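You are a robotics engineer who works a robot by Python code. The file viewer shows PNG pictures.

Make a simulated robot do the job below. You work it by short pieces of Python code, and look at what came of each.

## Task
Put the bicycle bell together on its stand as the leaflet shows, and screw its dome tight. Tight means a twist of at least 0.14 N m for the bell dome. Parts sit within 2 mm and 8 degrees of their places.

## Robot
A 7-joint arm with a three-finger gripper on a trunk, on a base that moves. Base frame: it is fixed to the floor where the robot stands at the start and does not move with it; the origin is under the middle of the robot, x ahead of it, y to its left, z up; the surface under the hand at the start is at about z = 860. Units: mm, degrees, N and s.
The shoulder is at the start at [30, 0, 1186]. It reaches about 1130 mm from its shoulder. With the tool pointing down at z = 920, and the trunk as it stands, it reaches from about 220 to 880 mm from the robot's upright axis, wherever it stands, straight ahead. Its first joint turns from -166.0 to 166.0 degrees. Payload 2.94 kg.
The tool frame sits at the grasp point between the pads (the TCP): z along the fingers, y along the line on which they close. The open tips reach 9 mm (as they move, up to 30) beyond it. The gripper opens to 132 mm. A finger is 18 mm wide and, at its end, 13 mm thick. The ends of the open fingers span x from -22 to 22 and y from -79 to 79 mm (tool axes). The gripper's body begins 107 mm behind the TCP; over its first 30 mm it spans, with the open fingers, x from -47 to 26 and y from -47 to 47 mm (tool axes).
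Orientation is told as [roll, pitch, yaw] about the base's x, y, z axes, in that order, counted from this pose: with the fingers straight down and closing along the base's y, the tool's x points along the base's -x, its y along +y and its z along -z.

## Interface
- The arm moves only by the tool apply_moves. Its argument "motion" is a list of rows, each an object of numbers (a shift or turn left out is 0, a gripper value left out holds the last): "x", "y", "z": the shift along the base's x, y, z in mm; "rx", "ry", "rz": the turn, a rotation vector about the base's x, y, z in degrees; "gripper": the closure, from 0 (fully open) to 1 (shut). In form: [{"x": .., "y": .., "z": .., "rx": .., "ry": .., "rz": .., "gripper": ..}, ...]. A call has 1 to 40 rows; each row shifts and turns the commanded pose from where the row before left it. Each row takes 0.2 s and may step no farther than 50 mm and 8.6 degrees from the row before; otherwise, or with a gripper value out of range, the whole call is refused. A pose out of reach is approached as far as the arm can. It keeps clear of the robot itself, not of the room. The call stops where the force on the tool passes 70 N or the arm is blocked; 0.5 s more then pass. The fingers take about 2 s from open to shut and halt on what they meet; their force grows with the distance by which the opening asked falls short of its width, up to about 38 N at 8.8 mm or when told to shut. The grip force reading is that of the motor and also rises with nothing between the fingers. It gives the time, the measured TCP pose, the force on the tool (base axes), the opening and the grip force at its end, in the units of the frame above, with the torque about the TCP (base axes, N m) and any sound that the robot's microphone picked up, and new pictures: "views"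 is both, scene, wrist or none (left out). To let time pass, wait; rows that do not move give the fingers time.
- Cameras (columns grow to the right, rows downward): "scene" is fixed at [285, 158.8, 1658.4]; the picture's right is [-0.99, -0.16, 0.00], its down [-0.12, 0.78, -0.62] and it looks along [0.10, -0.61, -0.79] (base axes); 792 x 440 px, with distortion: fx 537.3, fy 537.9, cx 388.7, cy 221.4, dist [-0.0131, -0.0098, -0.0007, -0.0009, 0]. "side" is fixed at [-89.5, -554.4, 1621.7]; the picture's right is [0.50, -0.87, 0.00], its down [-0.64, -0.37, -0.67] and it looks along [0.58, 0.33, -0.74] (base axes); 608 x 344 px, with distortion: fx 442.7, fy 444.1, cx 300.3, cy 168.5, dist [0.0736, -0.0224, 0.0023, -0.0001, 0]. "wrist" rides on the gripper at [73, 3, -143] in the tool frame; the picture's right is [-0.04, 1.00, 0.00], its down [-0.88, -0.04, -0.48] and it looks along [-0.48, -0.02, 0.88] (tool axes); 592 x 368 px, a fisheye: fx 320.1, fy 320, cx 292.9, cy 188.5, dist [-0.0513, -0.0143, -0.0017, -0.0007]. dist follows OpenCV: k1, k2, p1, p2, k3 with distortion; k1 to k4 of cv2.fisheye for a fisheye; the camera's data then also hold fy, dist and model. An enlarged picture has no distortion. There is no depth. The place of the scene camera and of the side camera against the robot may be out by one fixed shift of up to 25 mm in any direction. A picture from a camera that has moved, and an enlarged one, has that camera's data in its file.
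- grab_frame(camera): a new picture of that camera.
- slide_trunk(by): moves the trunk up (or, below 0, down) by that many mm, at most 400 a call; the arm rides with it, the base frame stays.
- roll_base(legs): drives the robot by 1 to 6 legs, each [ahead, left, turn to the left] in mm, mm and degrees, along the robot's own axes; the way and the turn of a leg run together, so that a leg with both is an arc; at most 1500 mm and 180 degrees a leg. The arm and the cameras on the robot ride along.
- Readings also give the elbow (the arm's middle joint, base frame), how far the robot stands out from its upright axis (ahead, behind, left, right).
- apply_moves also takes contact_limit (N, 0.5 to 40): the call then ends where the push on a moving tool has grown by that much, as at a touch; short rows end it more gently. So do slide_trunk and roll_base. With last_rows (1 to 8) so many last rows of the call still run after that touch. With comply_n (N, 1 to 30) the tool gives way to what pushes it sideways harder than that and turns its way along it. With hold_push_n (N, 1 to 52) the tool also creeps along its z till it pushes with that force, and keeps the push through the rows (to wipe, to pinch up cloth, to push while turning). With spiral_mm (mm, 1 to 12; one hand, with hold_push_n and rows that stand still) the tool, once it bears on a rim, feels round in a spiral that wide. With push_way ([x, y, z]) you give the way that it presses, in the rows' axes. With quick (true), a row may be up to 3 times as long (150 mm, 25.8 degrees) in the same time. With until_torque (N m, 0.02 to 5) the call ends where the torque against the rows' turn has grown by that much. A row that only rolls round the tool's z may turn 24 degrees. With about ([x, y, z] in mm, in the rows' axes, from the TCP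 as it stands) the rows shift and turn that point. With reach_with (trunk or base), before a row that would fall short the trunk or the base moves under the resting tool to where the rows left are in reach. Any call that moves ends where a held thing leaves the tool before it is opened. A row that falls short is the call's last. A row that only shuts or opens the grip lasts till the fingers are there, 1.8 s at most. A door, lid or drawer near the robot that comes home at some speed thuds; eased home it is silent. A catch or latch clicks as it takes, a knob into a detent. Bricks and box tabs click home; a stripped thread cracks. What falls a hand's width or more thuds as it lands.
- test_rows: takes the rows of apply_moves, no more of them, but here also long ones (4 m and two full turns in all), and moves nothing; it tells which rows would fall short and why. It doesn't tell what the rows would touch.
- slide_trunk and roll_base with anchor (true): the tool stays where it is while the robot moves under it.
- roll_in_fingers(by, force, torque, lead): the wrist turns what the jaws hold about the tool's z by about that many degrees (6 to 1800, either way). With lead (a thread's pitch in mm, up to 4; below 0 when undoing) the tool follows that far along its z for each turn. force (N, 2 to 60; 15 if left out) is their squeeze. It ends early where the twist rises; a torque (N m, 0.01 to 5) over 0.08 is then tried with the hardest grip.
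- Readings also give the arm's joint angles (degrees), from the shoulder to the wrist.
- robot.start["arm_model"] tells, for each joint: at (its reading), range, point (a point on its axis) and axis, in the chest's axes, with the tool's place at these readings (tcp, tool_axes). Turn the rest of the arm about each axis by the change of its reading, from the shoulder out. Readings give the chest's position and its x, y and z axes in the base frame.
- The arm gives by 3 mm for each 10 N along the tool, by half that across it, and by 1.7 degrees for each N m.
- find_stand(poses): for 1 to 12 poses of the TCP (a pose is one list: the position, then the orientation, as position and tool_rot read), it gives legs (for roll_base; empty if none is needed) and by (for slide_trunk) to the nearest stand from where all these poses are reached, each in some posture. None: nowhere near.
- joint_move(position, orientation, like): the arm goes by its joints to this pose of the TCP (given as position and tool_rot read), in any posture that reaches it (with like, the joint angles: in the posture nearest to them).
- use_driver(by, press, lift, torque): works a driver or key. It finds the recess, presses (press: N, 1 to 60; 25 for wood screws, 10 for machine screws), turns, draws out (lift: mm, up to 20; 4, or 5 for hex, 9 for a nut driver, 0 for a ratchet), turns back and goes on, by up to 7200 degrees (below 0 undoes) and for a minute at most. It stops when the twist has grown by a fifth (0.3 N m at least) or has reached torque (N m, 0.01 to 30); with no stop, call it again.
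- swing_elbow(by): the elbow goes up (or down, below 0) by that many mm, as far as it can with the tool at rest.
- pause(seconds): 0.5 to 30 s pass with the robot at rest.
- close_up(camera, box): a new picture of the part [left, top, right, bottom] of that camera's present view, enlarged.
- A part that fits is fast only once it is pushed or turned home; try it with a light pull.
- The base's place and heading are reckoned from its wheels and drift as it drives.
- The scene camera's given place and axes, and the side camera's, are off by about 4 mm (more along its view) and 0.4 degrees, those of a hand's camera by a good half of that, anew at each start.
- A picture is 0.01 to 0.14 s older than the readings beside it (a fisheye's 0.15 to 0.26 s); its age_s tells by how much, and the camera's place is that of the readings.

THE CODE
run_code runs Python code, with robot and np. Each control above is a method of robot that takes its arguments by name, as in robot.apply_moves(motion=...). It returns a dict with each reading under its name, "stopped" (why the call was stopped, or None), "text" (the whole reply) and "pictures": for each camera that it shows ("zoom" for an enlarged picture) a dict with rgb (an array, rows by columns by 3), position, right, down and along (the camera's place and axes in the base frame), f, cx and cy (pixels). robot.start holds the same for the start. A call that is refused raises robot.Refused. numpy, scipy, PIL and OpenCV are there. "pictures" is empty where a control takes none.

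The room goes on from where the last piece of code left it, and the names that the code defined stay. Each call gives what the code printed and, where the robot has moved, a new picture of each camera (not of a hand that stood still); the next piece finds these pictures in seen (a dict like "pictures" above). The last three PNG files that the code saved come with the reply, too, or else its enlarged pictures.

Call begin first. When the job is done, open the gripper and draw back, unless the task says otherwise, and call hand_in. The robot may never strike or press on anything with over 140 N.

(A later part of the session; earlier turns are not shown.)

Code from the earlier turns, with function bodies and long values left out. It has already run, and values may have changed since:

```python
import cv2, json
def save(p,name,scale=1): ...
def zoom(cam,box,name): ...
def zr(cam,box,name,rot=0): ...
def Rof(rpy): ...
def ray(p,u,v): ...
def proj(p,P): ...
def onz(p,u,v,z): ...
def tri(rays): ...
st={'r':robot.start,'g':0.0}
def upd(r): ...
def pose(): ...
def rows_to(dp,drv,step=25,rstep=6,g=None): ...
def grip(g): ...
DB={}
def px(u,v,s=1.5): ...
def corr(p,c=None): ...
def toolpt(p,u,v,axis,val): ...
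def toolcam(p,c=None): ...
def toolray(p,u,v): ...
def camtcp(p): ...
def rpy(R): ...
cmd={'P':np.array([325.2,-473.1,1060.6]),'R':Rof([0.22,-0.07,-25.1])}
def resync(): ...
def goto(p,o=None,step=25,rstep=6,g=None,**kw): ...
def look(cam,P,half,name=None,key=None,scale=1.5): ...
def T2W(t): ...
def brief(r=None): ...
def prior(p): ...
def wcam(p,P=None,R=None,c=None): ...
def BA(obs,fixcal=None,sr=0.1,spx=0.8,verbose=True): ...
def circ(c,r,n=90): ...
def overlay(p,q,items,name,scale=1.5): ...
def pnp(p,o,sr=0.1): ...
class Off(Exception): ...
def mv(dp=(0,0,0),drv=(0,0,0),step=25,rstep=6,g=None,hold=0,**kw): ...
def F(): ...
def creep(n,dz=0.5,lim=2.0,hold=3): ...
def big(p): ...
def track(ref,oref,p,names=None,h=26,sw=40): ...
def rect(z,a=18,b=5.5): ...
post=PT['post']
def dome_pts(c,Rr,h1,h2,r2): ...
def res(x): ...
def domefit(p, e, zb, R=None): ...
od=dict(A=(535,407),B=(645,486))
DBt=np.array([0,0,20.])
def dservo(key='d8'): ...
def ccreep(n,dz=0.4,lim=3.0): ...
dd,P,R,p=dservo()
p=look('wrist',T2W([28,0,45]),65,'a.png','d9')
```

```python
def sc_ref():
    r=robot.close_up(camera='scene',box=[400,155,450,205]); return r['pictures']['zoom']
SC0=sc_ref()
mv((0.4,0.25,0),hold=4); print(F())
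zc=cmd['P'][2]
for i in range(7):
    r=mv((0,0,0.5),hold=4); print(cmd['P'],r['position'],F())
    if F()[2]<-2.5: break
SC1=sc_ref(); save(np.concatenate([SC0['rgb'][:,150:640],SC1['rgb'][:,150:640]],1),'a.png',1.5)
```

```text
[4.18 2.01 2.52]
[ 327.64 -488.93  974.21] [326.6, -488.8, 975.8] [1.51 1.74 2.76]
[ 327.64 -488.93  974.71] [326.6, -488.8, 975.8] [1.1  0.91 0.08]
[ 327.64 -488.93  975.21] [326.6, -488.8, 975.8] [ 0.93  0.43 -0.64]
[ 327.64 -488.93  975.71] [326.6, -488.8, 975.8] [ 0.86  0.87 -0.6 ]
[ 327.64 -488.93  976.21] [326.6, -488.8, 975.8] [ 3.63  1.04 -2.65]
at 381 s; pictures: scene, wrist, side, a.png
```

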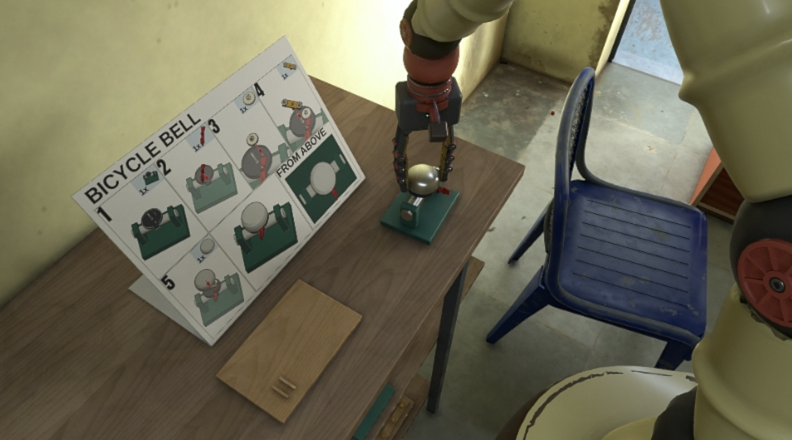

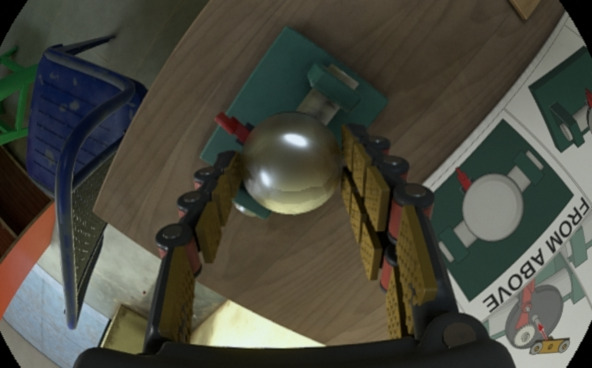

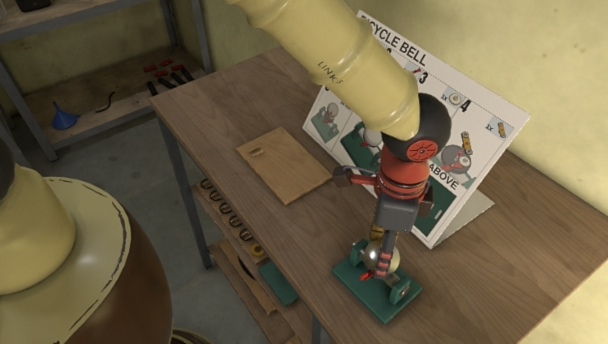

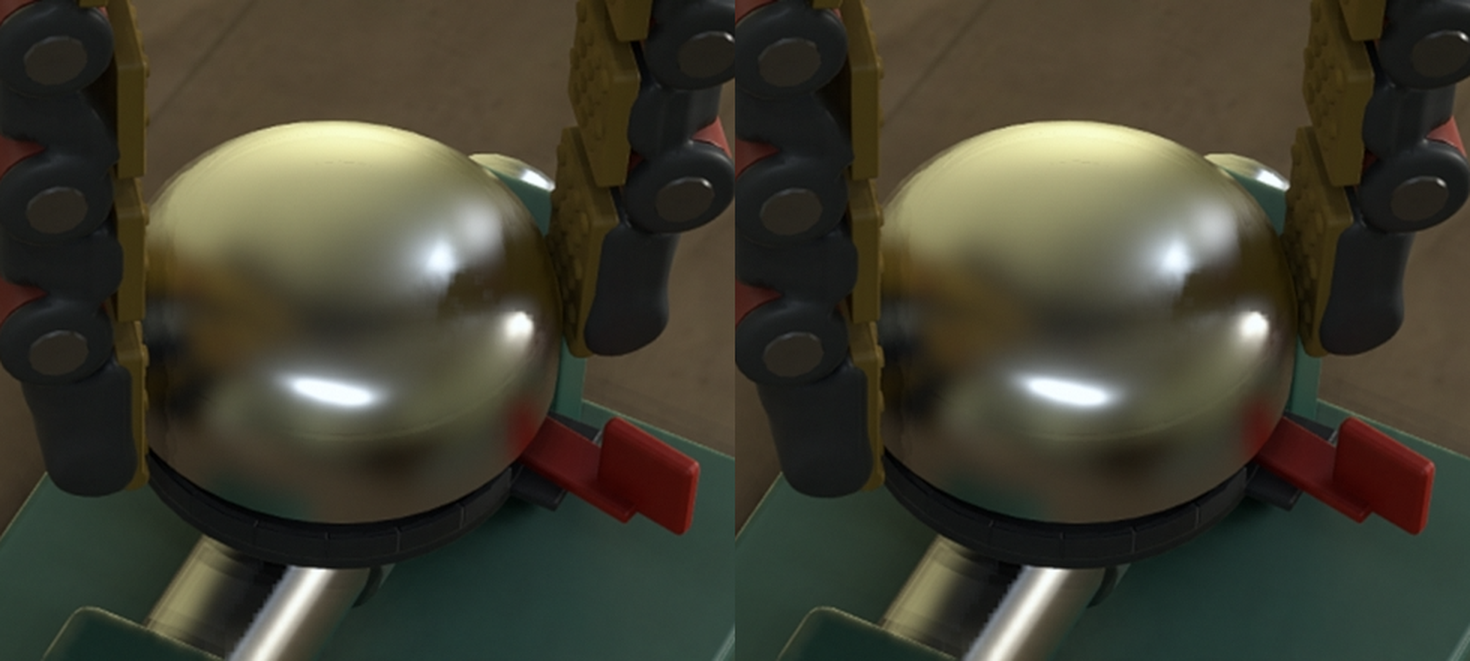

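```python
def topedge(p):
    g=cv2.cvtColor(np.ascontiguousarray(p['rgb']).astype(np.uint8),cv2.COLOR_RGB2GRAY).astype(float)
    col=g[60:130,360:385].mean(1); dcol=np.diff(col); i=int(np.argmax(dcol)); w=np.clip(dcol[i-2:i+3],0,None)
    return 60+(np.arange(i-2,i+3)*w).sum()/w.sum()
def Tz(n=4):
    v=[]
    for i in range(n):
        r=upd(robot.pause(seconds=0.5)); v.append(r['ft_torque'][2])
    return np.mean(v)
def yaw(): return rpy(cmd['R'])[2]
def turn(a,rstep,dz=0,**kw):
    Pc=cmd['P'].copy()
    r=mv((0,0,dz),(0,0,a),rstep=rstep,**kw)
    return r
def back():
    grip(0.485); mv(drv=(0,0,18-yaw()),rstep=8,hold=1)
def stroke(g=0.574,lead=0.2,rstep=4.5,ut=0.09):
    back(); T0=st['r']['ft_torque'][2]
    grip(g); r=mv(hold=2); ff=r['finger_force']; F0=F()
    r=turn(-72-yaw(),rstep,dz=-lead,until_torque=ut); T1=r['ft_torque'][2]; s=r['stopped']
    mv(hold=2)
    print('z %.1f yaw %.1f ff %.1f F0'%(cmd['P'][2],st['r']['tool_rot'][2],ff),F0,'F1',F(),'T',T1,st['r']['ft_torque'][2],'edge %.2f'%topedge(sc_ref()),s,r.get('sound',''))
    return s
print(topedge(SC0),topedge(SC1))
mv((0.15,0.05,-1.5),hold=2)
for i in range(4):
    if stroke(): break
save(sc_ref(),'a.png',1.5)
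```

```text
80.1737101374125 80.12267080745342
z 974.5 yaw -71.9 ff 8.8 F0 [-0.17  0.86  0.04] F1 [-3.08  0.26 -0.19] T 0.06 0.02 edge 80.89 None 
z 974.3 yaw -72.1 ff 7.4 F0 [ 0.32  0.17 -0.12] F1 [ 0.54  1.33 -0.02] T 0.02 -0.02 edge 81.39 None 
z 974.1 yaw -72.1 ff 7.4 F0 [-2.01 -1.51  1.64] F1 [1.18 0.68 0.02] T 0.05 0.0 edge 82.00 None 
z 973.9 yaw -72.2 ff 7.5 F0 [-0.48  0.58  0.03] F1 [0.53 0.49 0.11] T 0.04 0.0 edge 82.51 None
at 424 s; pictures: scene, wrist, side, a.png
```

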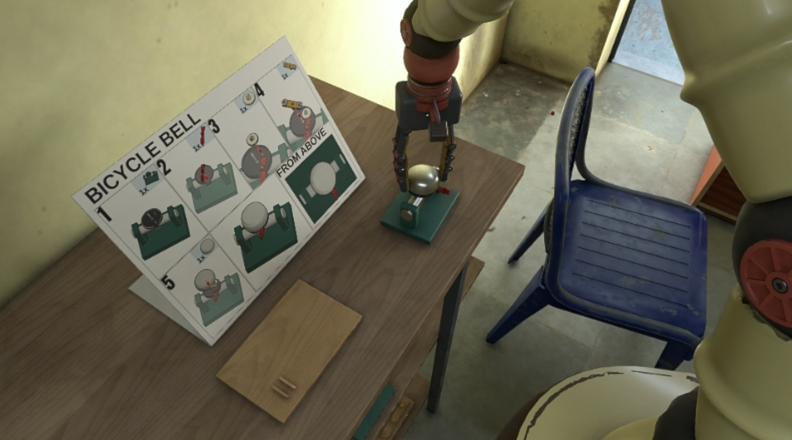

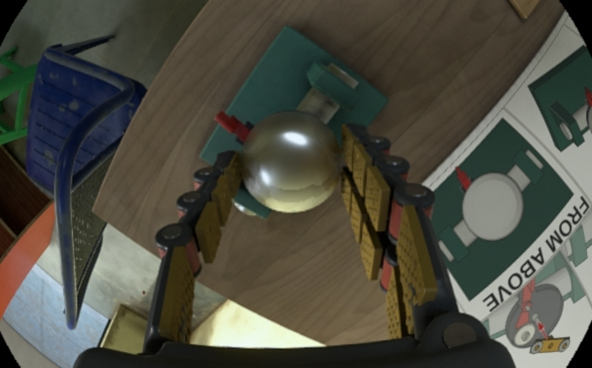

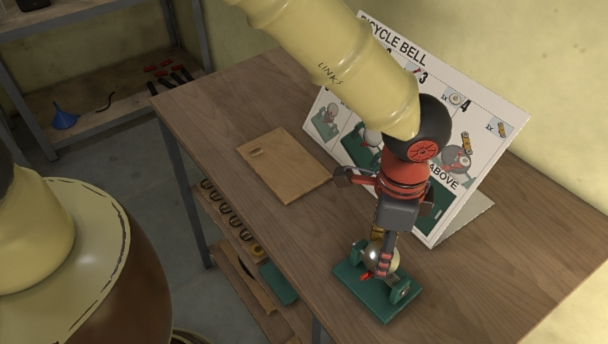

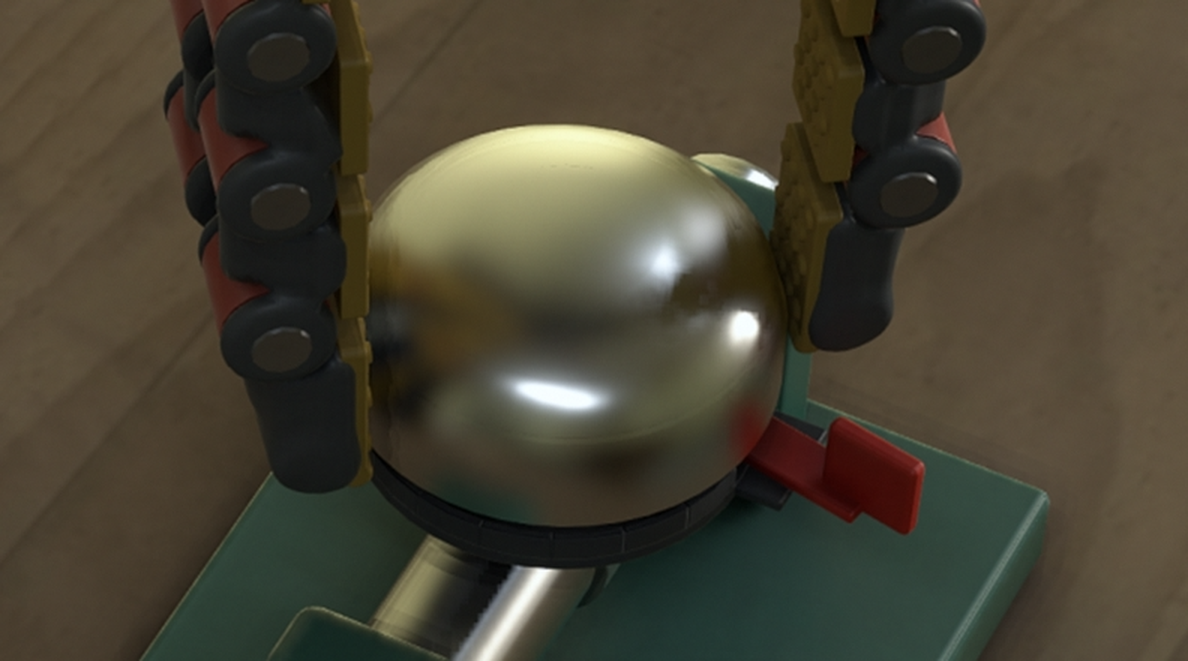

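```python
grip(0.485); mv((0,0,-1.5),hold=1)
nst=5
for i in range(8):
    s=stroke(g=0.571,lead=0.18); nst+=1
    if s: break
print(nst); brief()
save(sc_ref(),'a.png',1.5)
```

```text
z 972.2 yaw -72.1 ff 7.3 F0 [-0.48  1.1   0.27] F1 [0.47 1.02 0.17] T 0.06 -0.05 edge 83.26 None 
z 972.0 yaw -71.8 ff 7.8 F0 [-0.22  0.77 -0.03] F1 [0.8  0.95 0.08] T 0.01 -0.05 edge 83.91 None 
z 971.9 yaw -71.8 ff 7.2 F0 [-0.14  0.14  0.3 ] F1 [ 1.17 -1.74 -0.01] T 0.02 0.01 edge 84.31 None 
z 971.7 yaw -72.0 ff 7.5 F0 [-0.01  0.01  0.06] F1 [ 0.55  1.36 -0.2 ] T 0.02 -0.03 edge 85.07 None 
z 971.5 yaw -71.9 ff 8.0 F0 [-1.12 -0.63  0.54] F1 [ 0.81 -2.92  1.93] T 0.04 0.01 edge 85.59 None 
z 971.3 yaw -72.1 ff 7.6 F0 [-0.04 -0.8  -0.02] F1 [ 0.85  1.69 -0.14] T 0.03 -0.02 edge 86.25 None 
z 971.1 yaw -71.9 ff 7.5 F0 [ 0.28 -1.19  0.23] F1 [ 1.04 -3.06  0.04] T 0.04 0.05 edge 87.01 None 
z 971.0 yaw -72.0 ff 7.5 F0 [ 0.55 -2.96  0.04] F1 [ 1.38 -2.49  0.08] T 0.01 -0.01 edge 87.55 None 
13
t 507.0 cmd [ 327.79 -488.88  970.97] [  0.   -0.1 -72. ] pos [328.9, -489.2, 972.2] [-0.1, 0.2, -72.0] F [1.0, -2.5, 0.0] T [-0.06, -0.06, -0.01] w 58.4 ff 7.7 stop None
at 507 s; pictures: scene, wrist, side, a.png
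```

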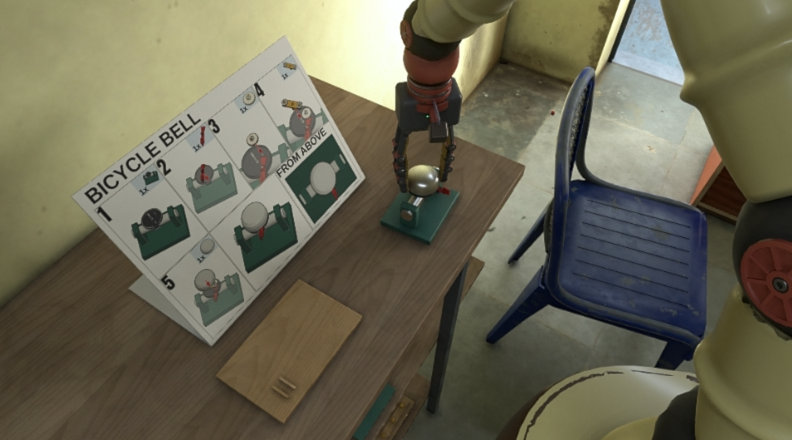

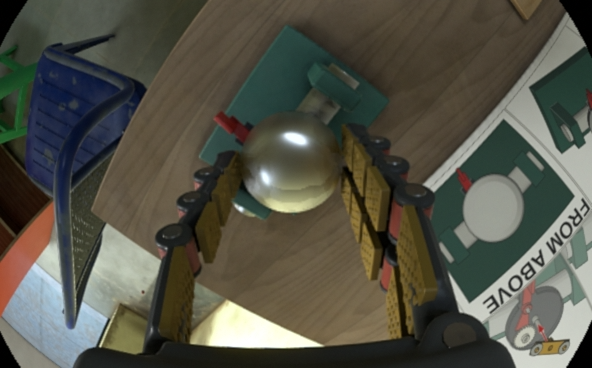

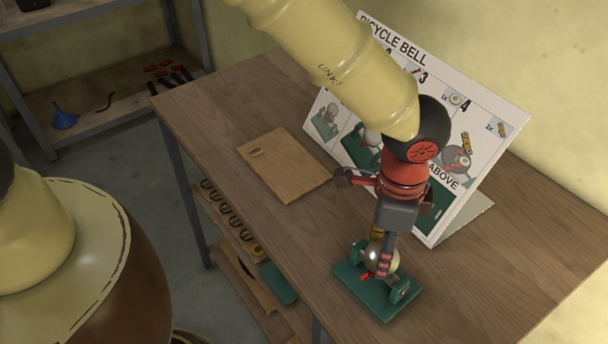

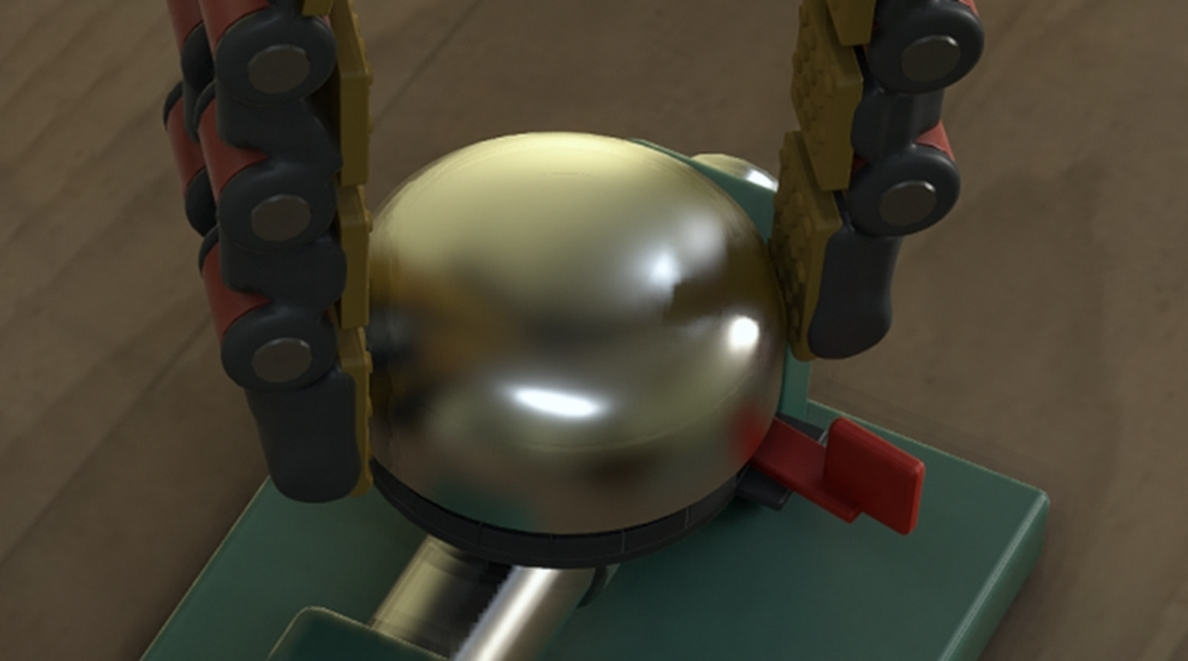

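```python
mv((0.1,-0.15,0),hold=1)
for i in range(6):
    s=stroke(g=0.570,lead=0.18,rstep=3); nst+=1
    if s: break
print(nst); brief()
save(sc_ref(),'a.png',1.5)
```

```text
z 970.8 yaw -72.0 ff 4.3 F0 [ 0.22 -1.31  0.76] F1 [ 0.65  1.26 -0.05] T 0.02 0.0 edge 88.23 None 
z 970.6 yaw -71.9 ff 7.2 F0 [-0.48  0.66  0.38] F1 [ 1.02 -2.92  0.15] T 0.03 -0.01 edge 88.93 None 
STOP stopped in row 23: the torque grew by the amount asked; the commanded pose is now the measured one
z 973.4 yaw -48.7 ff 3.9 F0 [-0.93  0.08  0.24] F1 [ 1.    0.85 -0.17] T -0.04 -0.03 edge 89.27 stopped in row 23: the torque grew by the amount asked; the commanded pose is now the measured one 
16
t 543.1 cmd [ 327.61 -489.46  973.37] [ -0.01   0.19 -48.65] pos [327.4, -489.6, 972.3] [0.0, 0.1, -48.7] F [0.5, 1.2, 0.4] T [0.03, -0.06, -0.03] w 58.1 ff 3.8 stop None
at 543 s; pictures: scene, wrist, side, a.png
```

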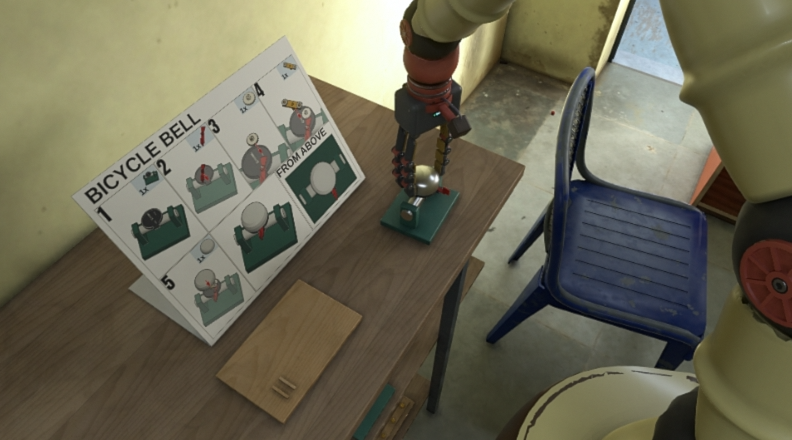

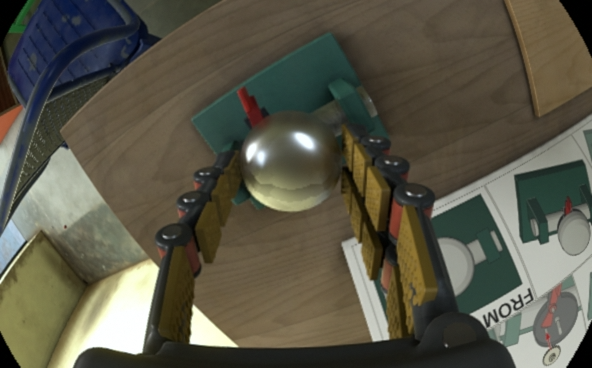

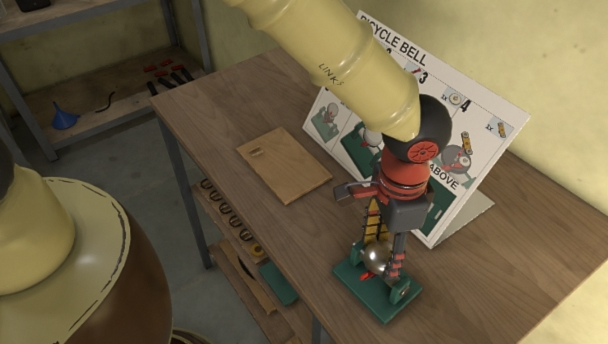

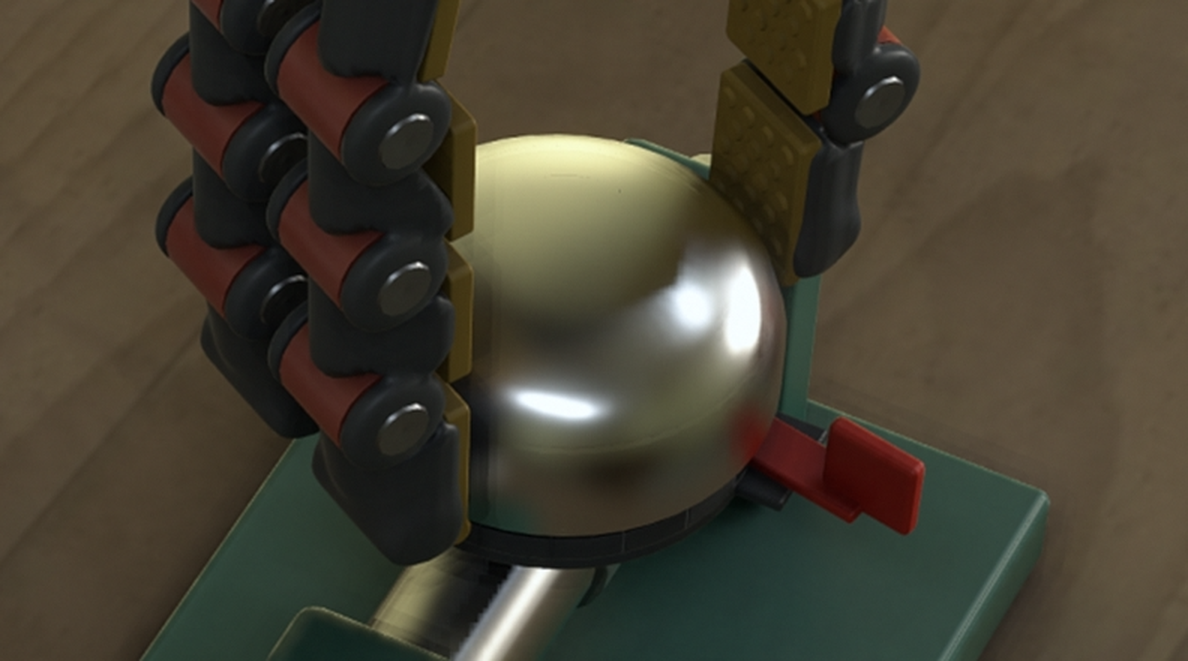

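```python
grip(0.485); mv((0,0,-2.0),(0,0,5-yaw()),rstep=8,hold=2)
Tb=Tz(8); print('baseline',Tb)
grip(0.60); mv(hold=2); brief(); print('gripped',Tz(5))
for i in range(14):
    r=mv(drv=(0,0,-1),hold=2); t=Tz(4)-Tb
    print('%.1f'%yaw(),r['tool_rot'][2],'%.3f'%t,F(),r.get('sound',''))
    if t>0.11: break
```

```text
baseline 0.0062499999999999995
t 551.8 cmd [ 327.61 -489.46  971.37] [-0.01  0.19  5.  ] pos [328.3, -489.3, 971.5] [0.0, 0.2, 4.9] F [-2.9, -2.0, 0.9] T [0.11, 0.1, 0.03] w 58.3 ff 21.5 stop None 
gripped -0.022
4.0 4.1 0.094 [-3.58 -0.27  2.38] 
3.0 3.3 0.121 [0.01 0.95 2.71]
at 560 s; pictures: scene, wrist, side
```

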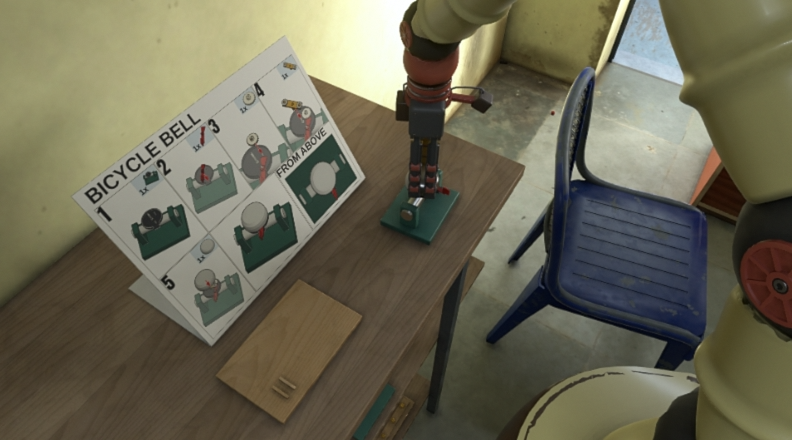

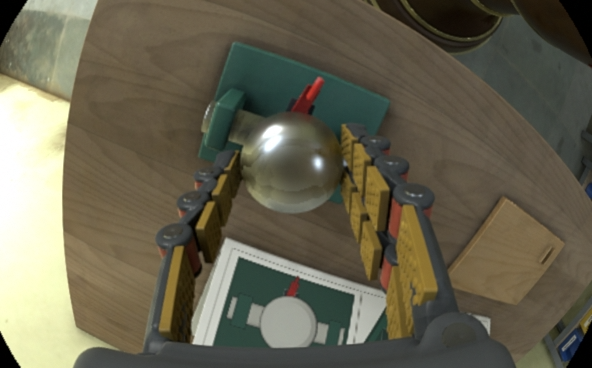

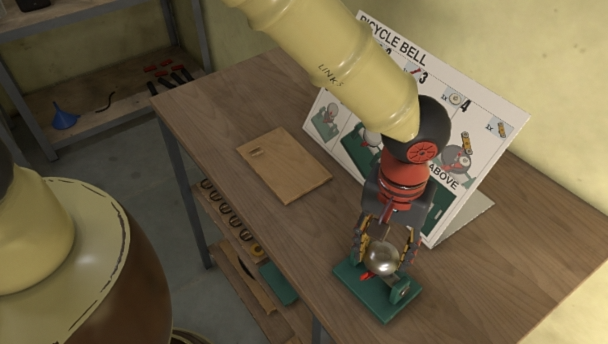

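```python
for i in range(25):
    r=mv(drv=(0,0,-1),hold=2); t=Tz(6)-Tb
    print('%.1f'%yaw(),r['tool_rot'][2],'%.3f'%t,F(),r.get('sound',''), [k for k in r if 'sound' in k or 'hear' in k])
    if t>0.185: break
print('hold',Tz(12)-Tb); print(st['r']['text'])
save(sc_ref(),'a.png',1.5)
```

```text
2.0 2.4 0.102 [-2.9   0.3   2.44]  []
1.0 1.2 0.062 [-2.65  0.46  2.78]  []
-0.0 0.3 0.097 [-3.03  0.31  2.71]  []
-1.0 -0.6 0.095 [-2.48  0.11  2.82]  []
-2.0 -1.5 0.159 [0.25 1.34 2.68]  []
-3.0 -2.7 0.149 [0.42 1.39 2.71]  []
-4.0 -3.4 0.162 [0.39 1.15 2.55]  []
-5.0 -4.7 0.180 [0.33 1.07 2.3 ]  []
-6.0 -5.3 0.185 [ 0.91 -3.03  0.42]  []
hold 0.16125
t: 599.4
position: [328.5, -489.1, 971.4]
tool_rot: [-0.2, 0.2, -5.3]
wrist_force: [0.4, -3.5, 0.2]
mean force: [1.27, -2.71, 0.07]
ft_torque: [-0.04, -0.04, 0.16]
grip_width: 58.3
finger_force: 22.2
joint angles: [58.6, 16.0, 32.7, 88.6, -0.5, 42.4, -52.9]
elbow: [166.0, -220.9, 1518.1]
trunk travel left (down, up): [-251.0, 289.0]
robot x, y, heading: [-1.2, -1.0, -0.1]
stands out: [392.0, 270.0, 270.0, 555.0]
chest position: [2.8, -3.9, 1185.7]
chest axes: [[1.0, 0.0, -0.003], [0.0, 1.0, 0.0034], [0.003, -0.0034, 1.0]]
at 599 s; pictures: scene, wrist, side, a.png
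```

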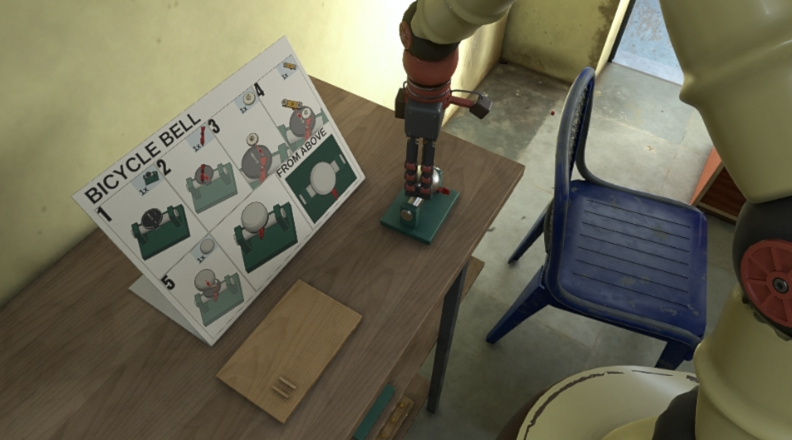

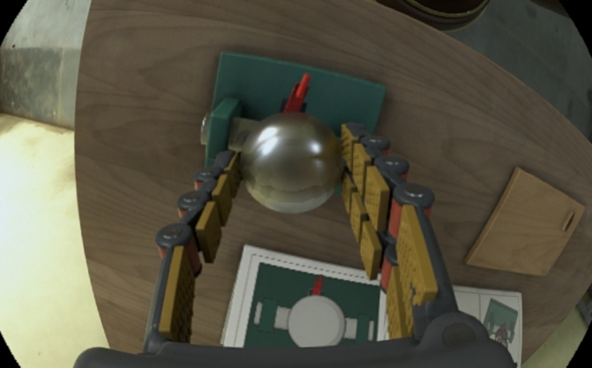

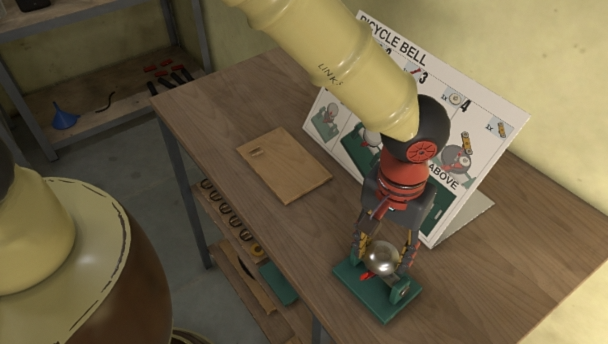

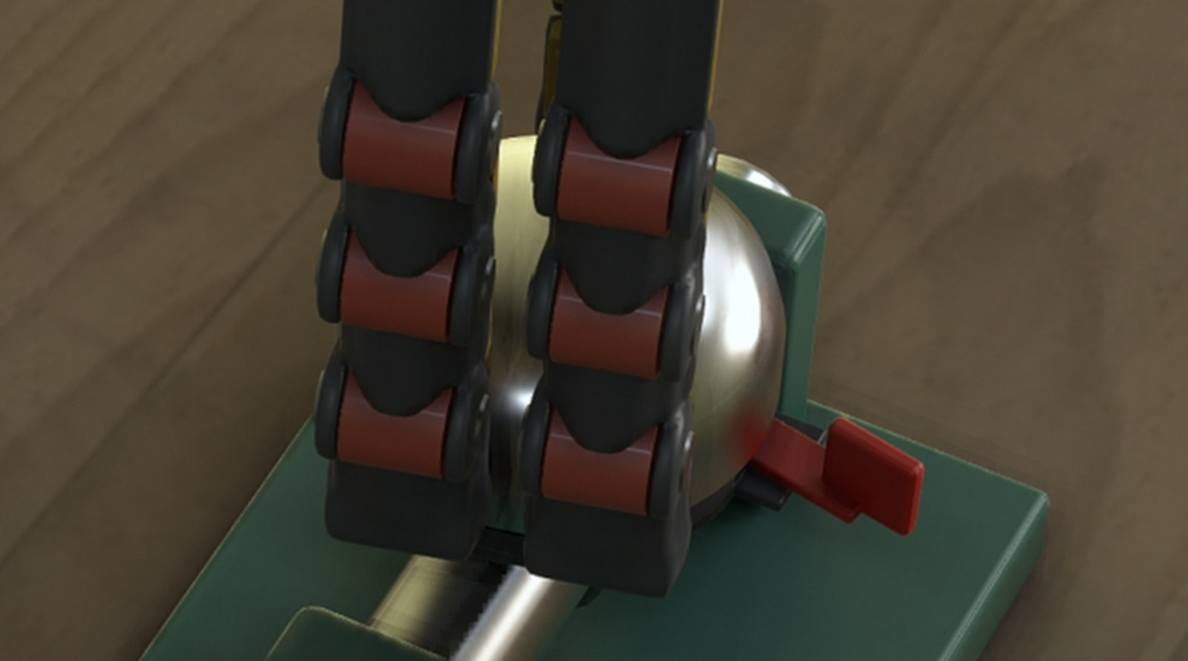

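```python
for i in range(6):
    r=mv(drv=(0,0,-1),hold=2); t=Tz(8)-Tb
    print('%.1f'%yaw(),r['tool_rot'][2],'%.3f'%t,F(),r.get('sound',''))
    if t>0.20: break
print('hold',Tz(12)-Tb)
grip(0.47); mv(hold=2); print('open',Tz(6)-Tb); brief()
mv((0,0,30),step=5); mv((0,0,30),step=15); grip(0.0); mv(hold=2); brief()
p=look('wrist',[315,-486,940],65,'a.png','fin')
look('side',[post[0],post[1],935],40,'b.png'); save(sc_ref(),'c.png',1.5); print(topedge(sc_ref()))
```

```text
-7.0 -6.7 0.146 [0.09 0.9  0.18] 
-8.0 -7.4 0.168 [-3.26  0.27  0.04] 
-9.0 -8.5 0.176 [0.27 1.01 2.77] 
-10.0 -9.4 0.188 [0.09 1.18 1.83] 
-11.0 -10.6 0.191 [-2.73  0.49  2.97] 
-12.0 -11.3 0.221 [-0.03  1.27  3.21] 
hold 0.17625
open -0.01125
t 638.4 cmd [ 327.61 -489.46  971.37] [ -0.01   0.19 -12.  ] pos [327.8, -489.9, 971.1] [-0.1, 0.3, -11.9] F [0.0, 0.2, 0.8] T [0.01, 0.01, -0.01] w 69.3 ff 0.1 stop None 
t 642.8 cmd [ 327.61 -489.46 1031.37] [ -0.01   0.19 -12.  ] pos [327.9, -491.6, 1030.0] [0.1, 0.2, -11.8] F [-0.1, 0.5, 0.6] T [0.0, -0.02, -0.01] w 132.3 ff 0.2 stop None 
106.02155172413794
at 643 s; pictures: scene, wrist, side, a.png, b.png, c.png
```

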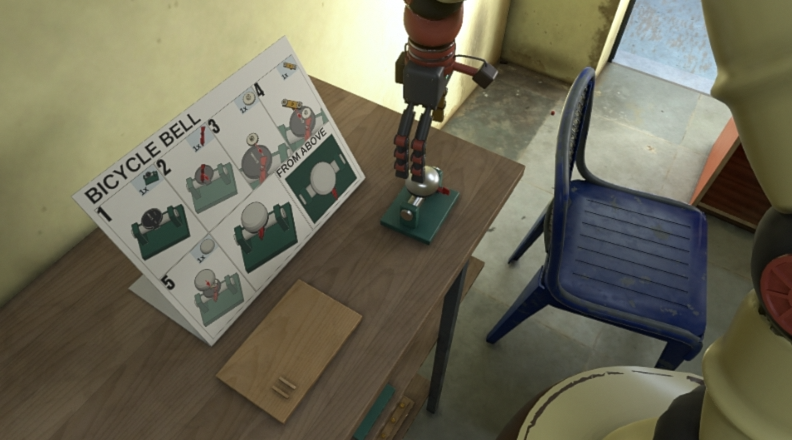

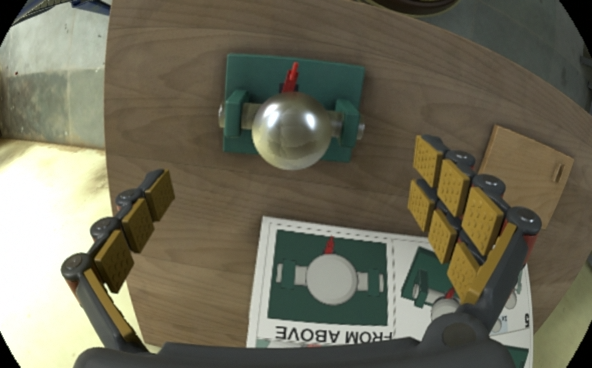

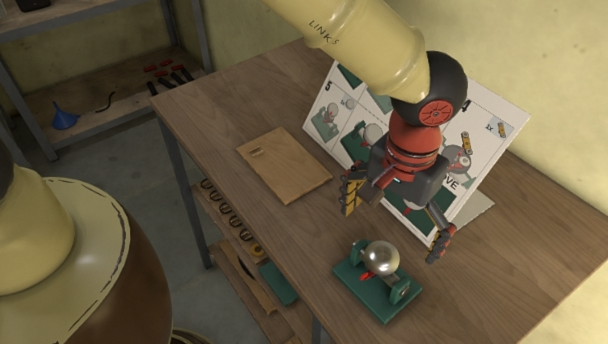

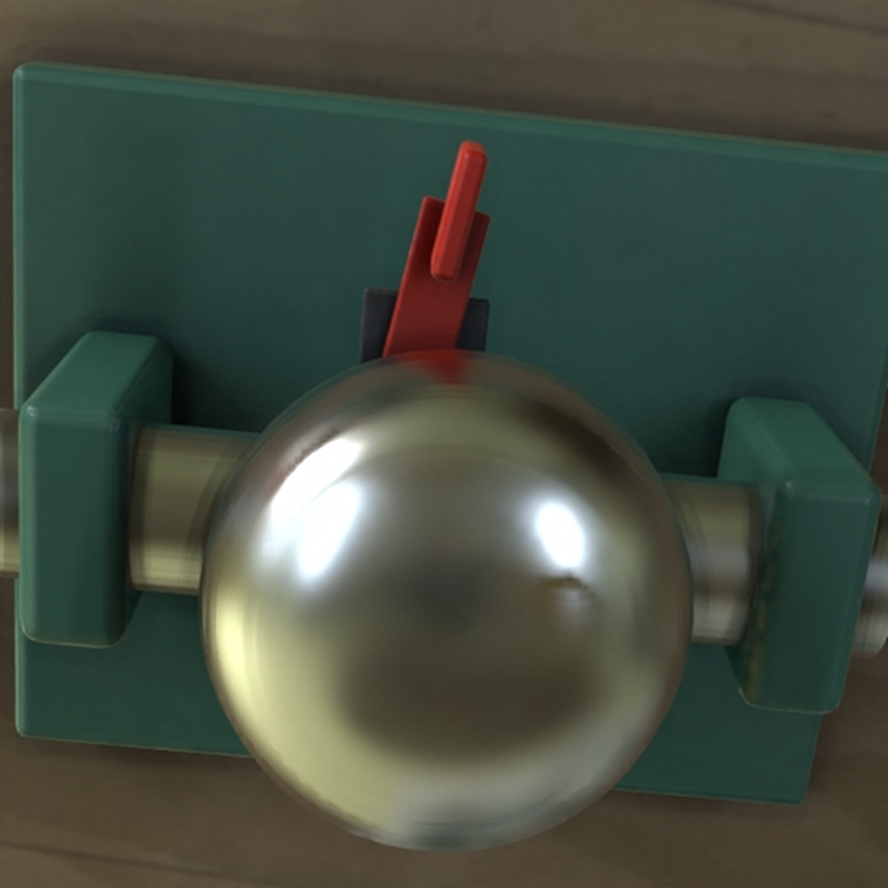

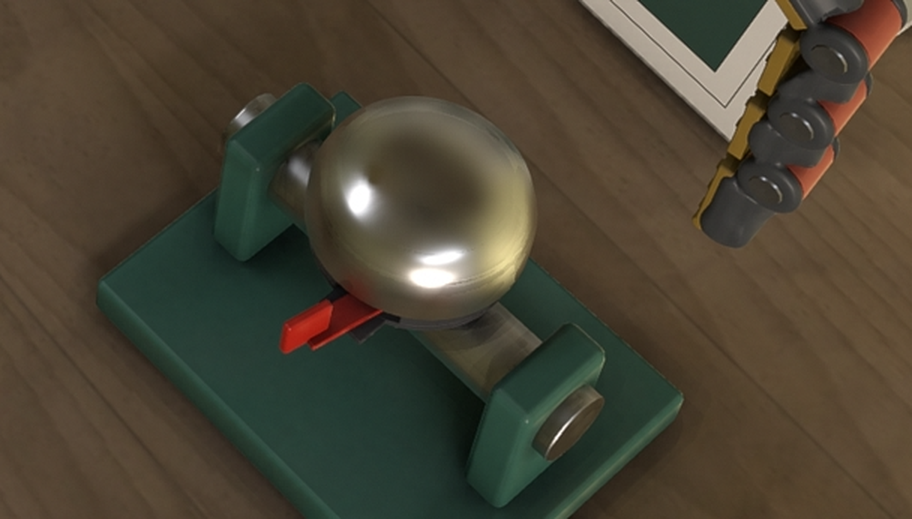

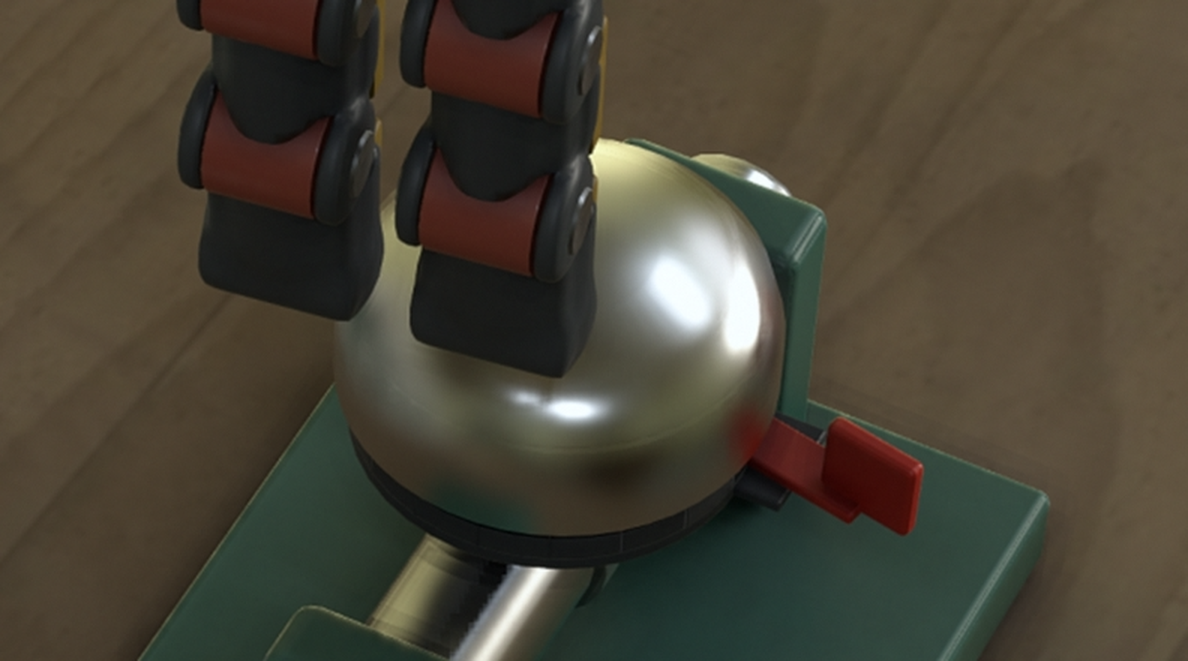

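```python
goto([330,-470,1130],[0,0,-10],step=20); goto([360,-350,1200],[0,0,0],step=25); mv(hold=2); brief()
s=sc_ref(); print(topedge(s)); save(s,'a.png',1.5)
```

```text
t 646.8 cmd [ 360. -350. 1200.] [-0.  0.  0.] pos [362.3, -349.3, 1199.9] [0.0, 0.3, 0.1] F [0.5, 0.3, 0.3] T [0.0, 0.03, 0.0] w 132.3 ff 0.0 stop None 
89.17587019104946
at 647 s; pictures: scene, wrist, side, a.png
```

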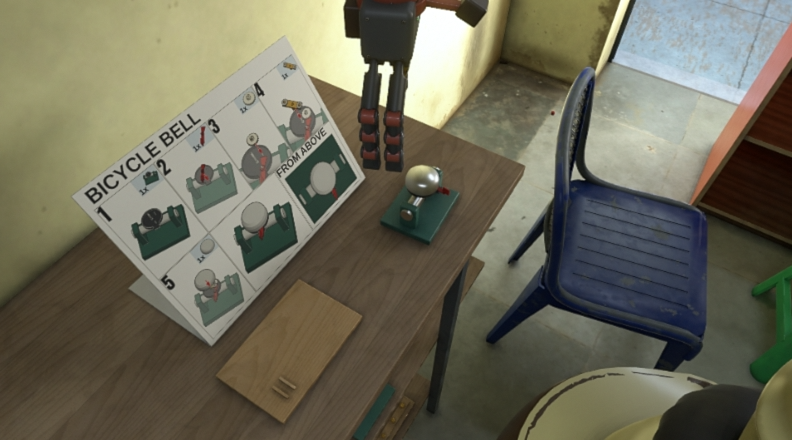

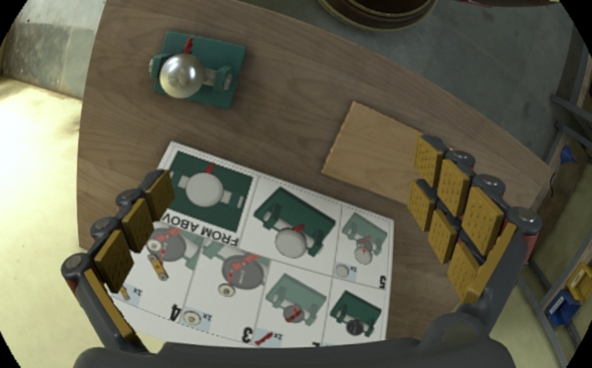

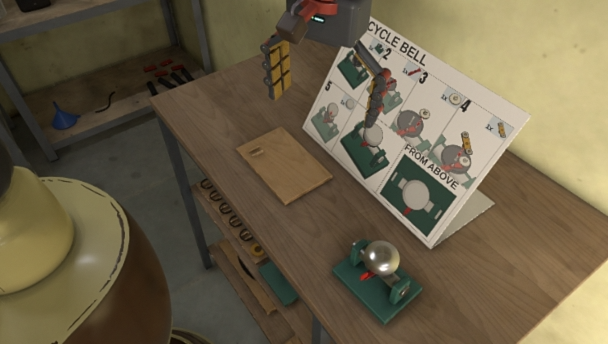

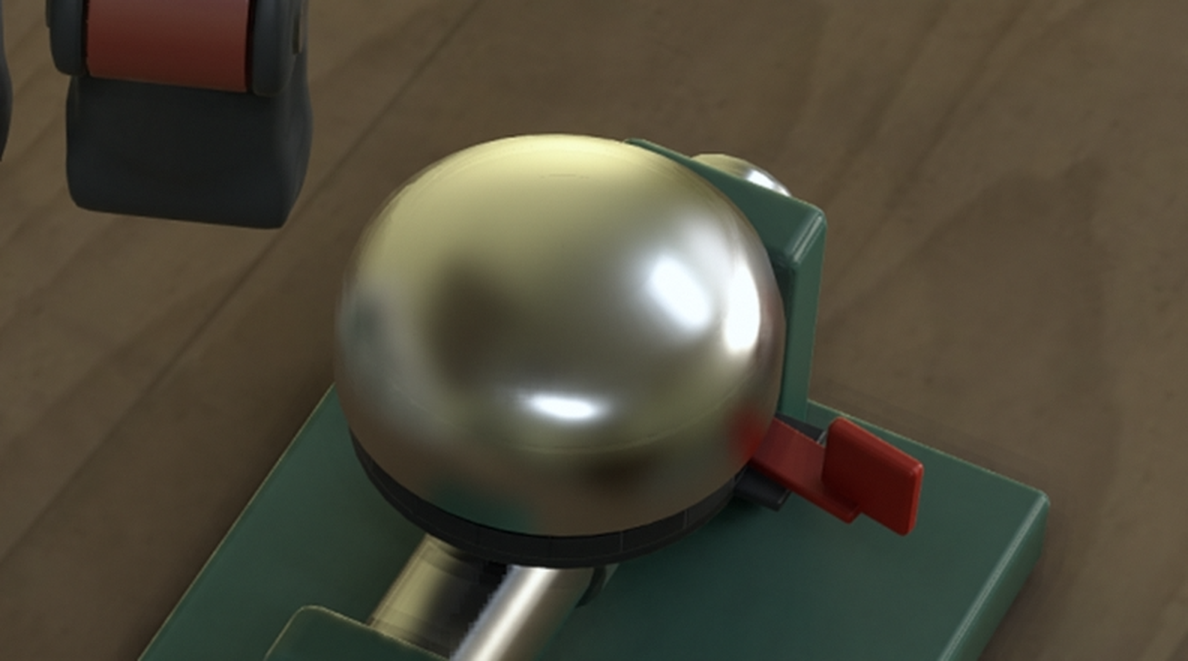

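Request:
hand_in()

```text
Handed in.
```

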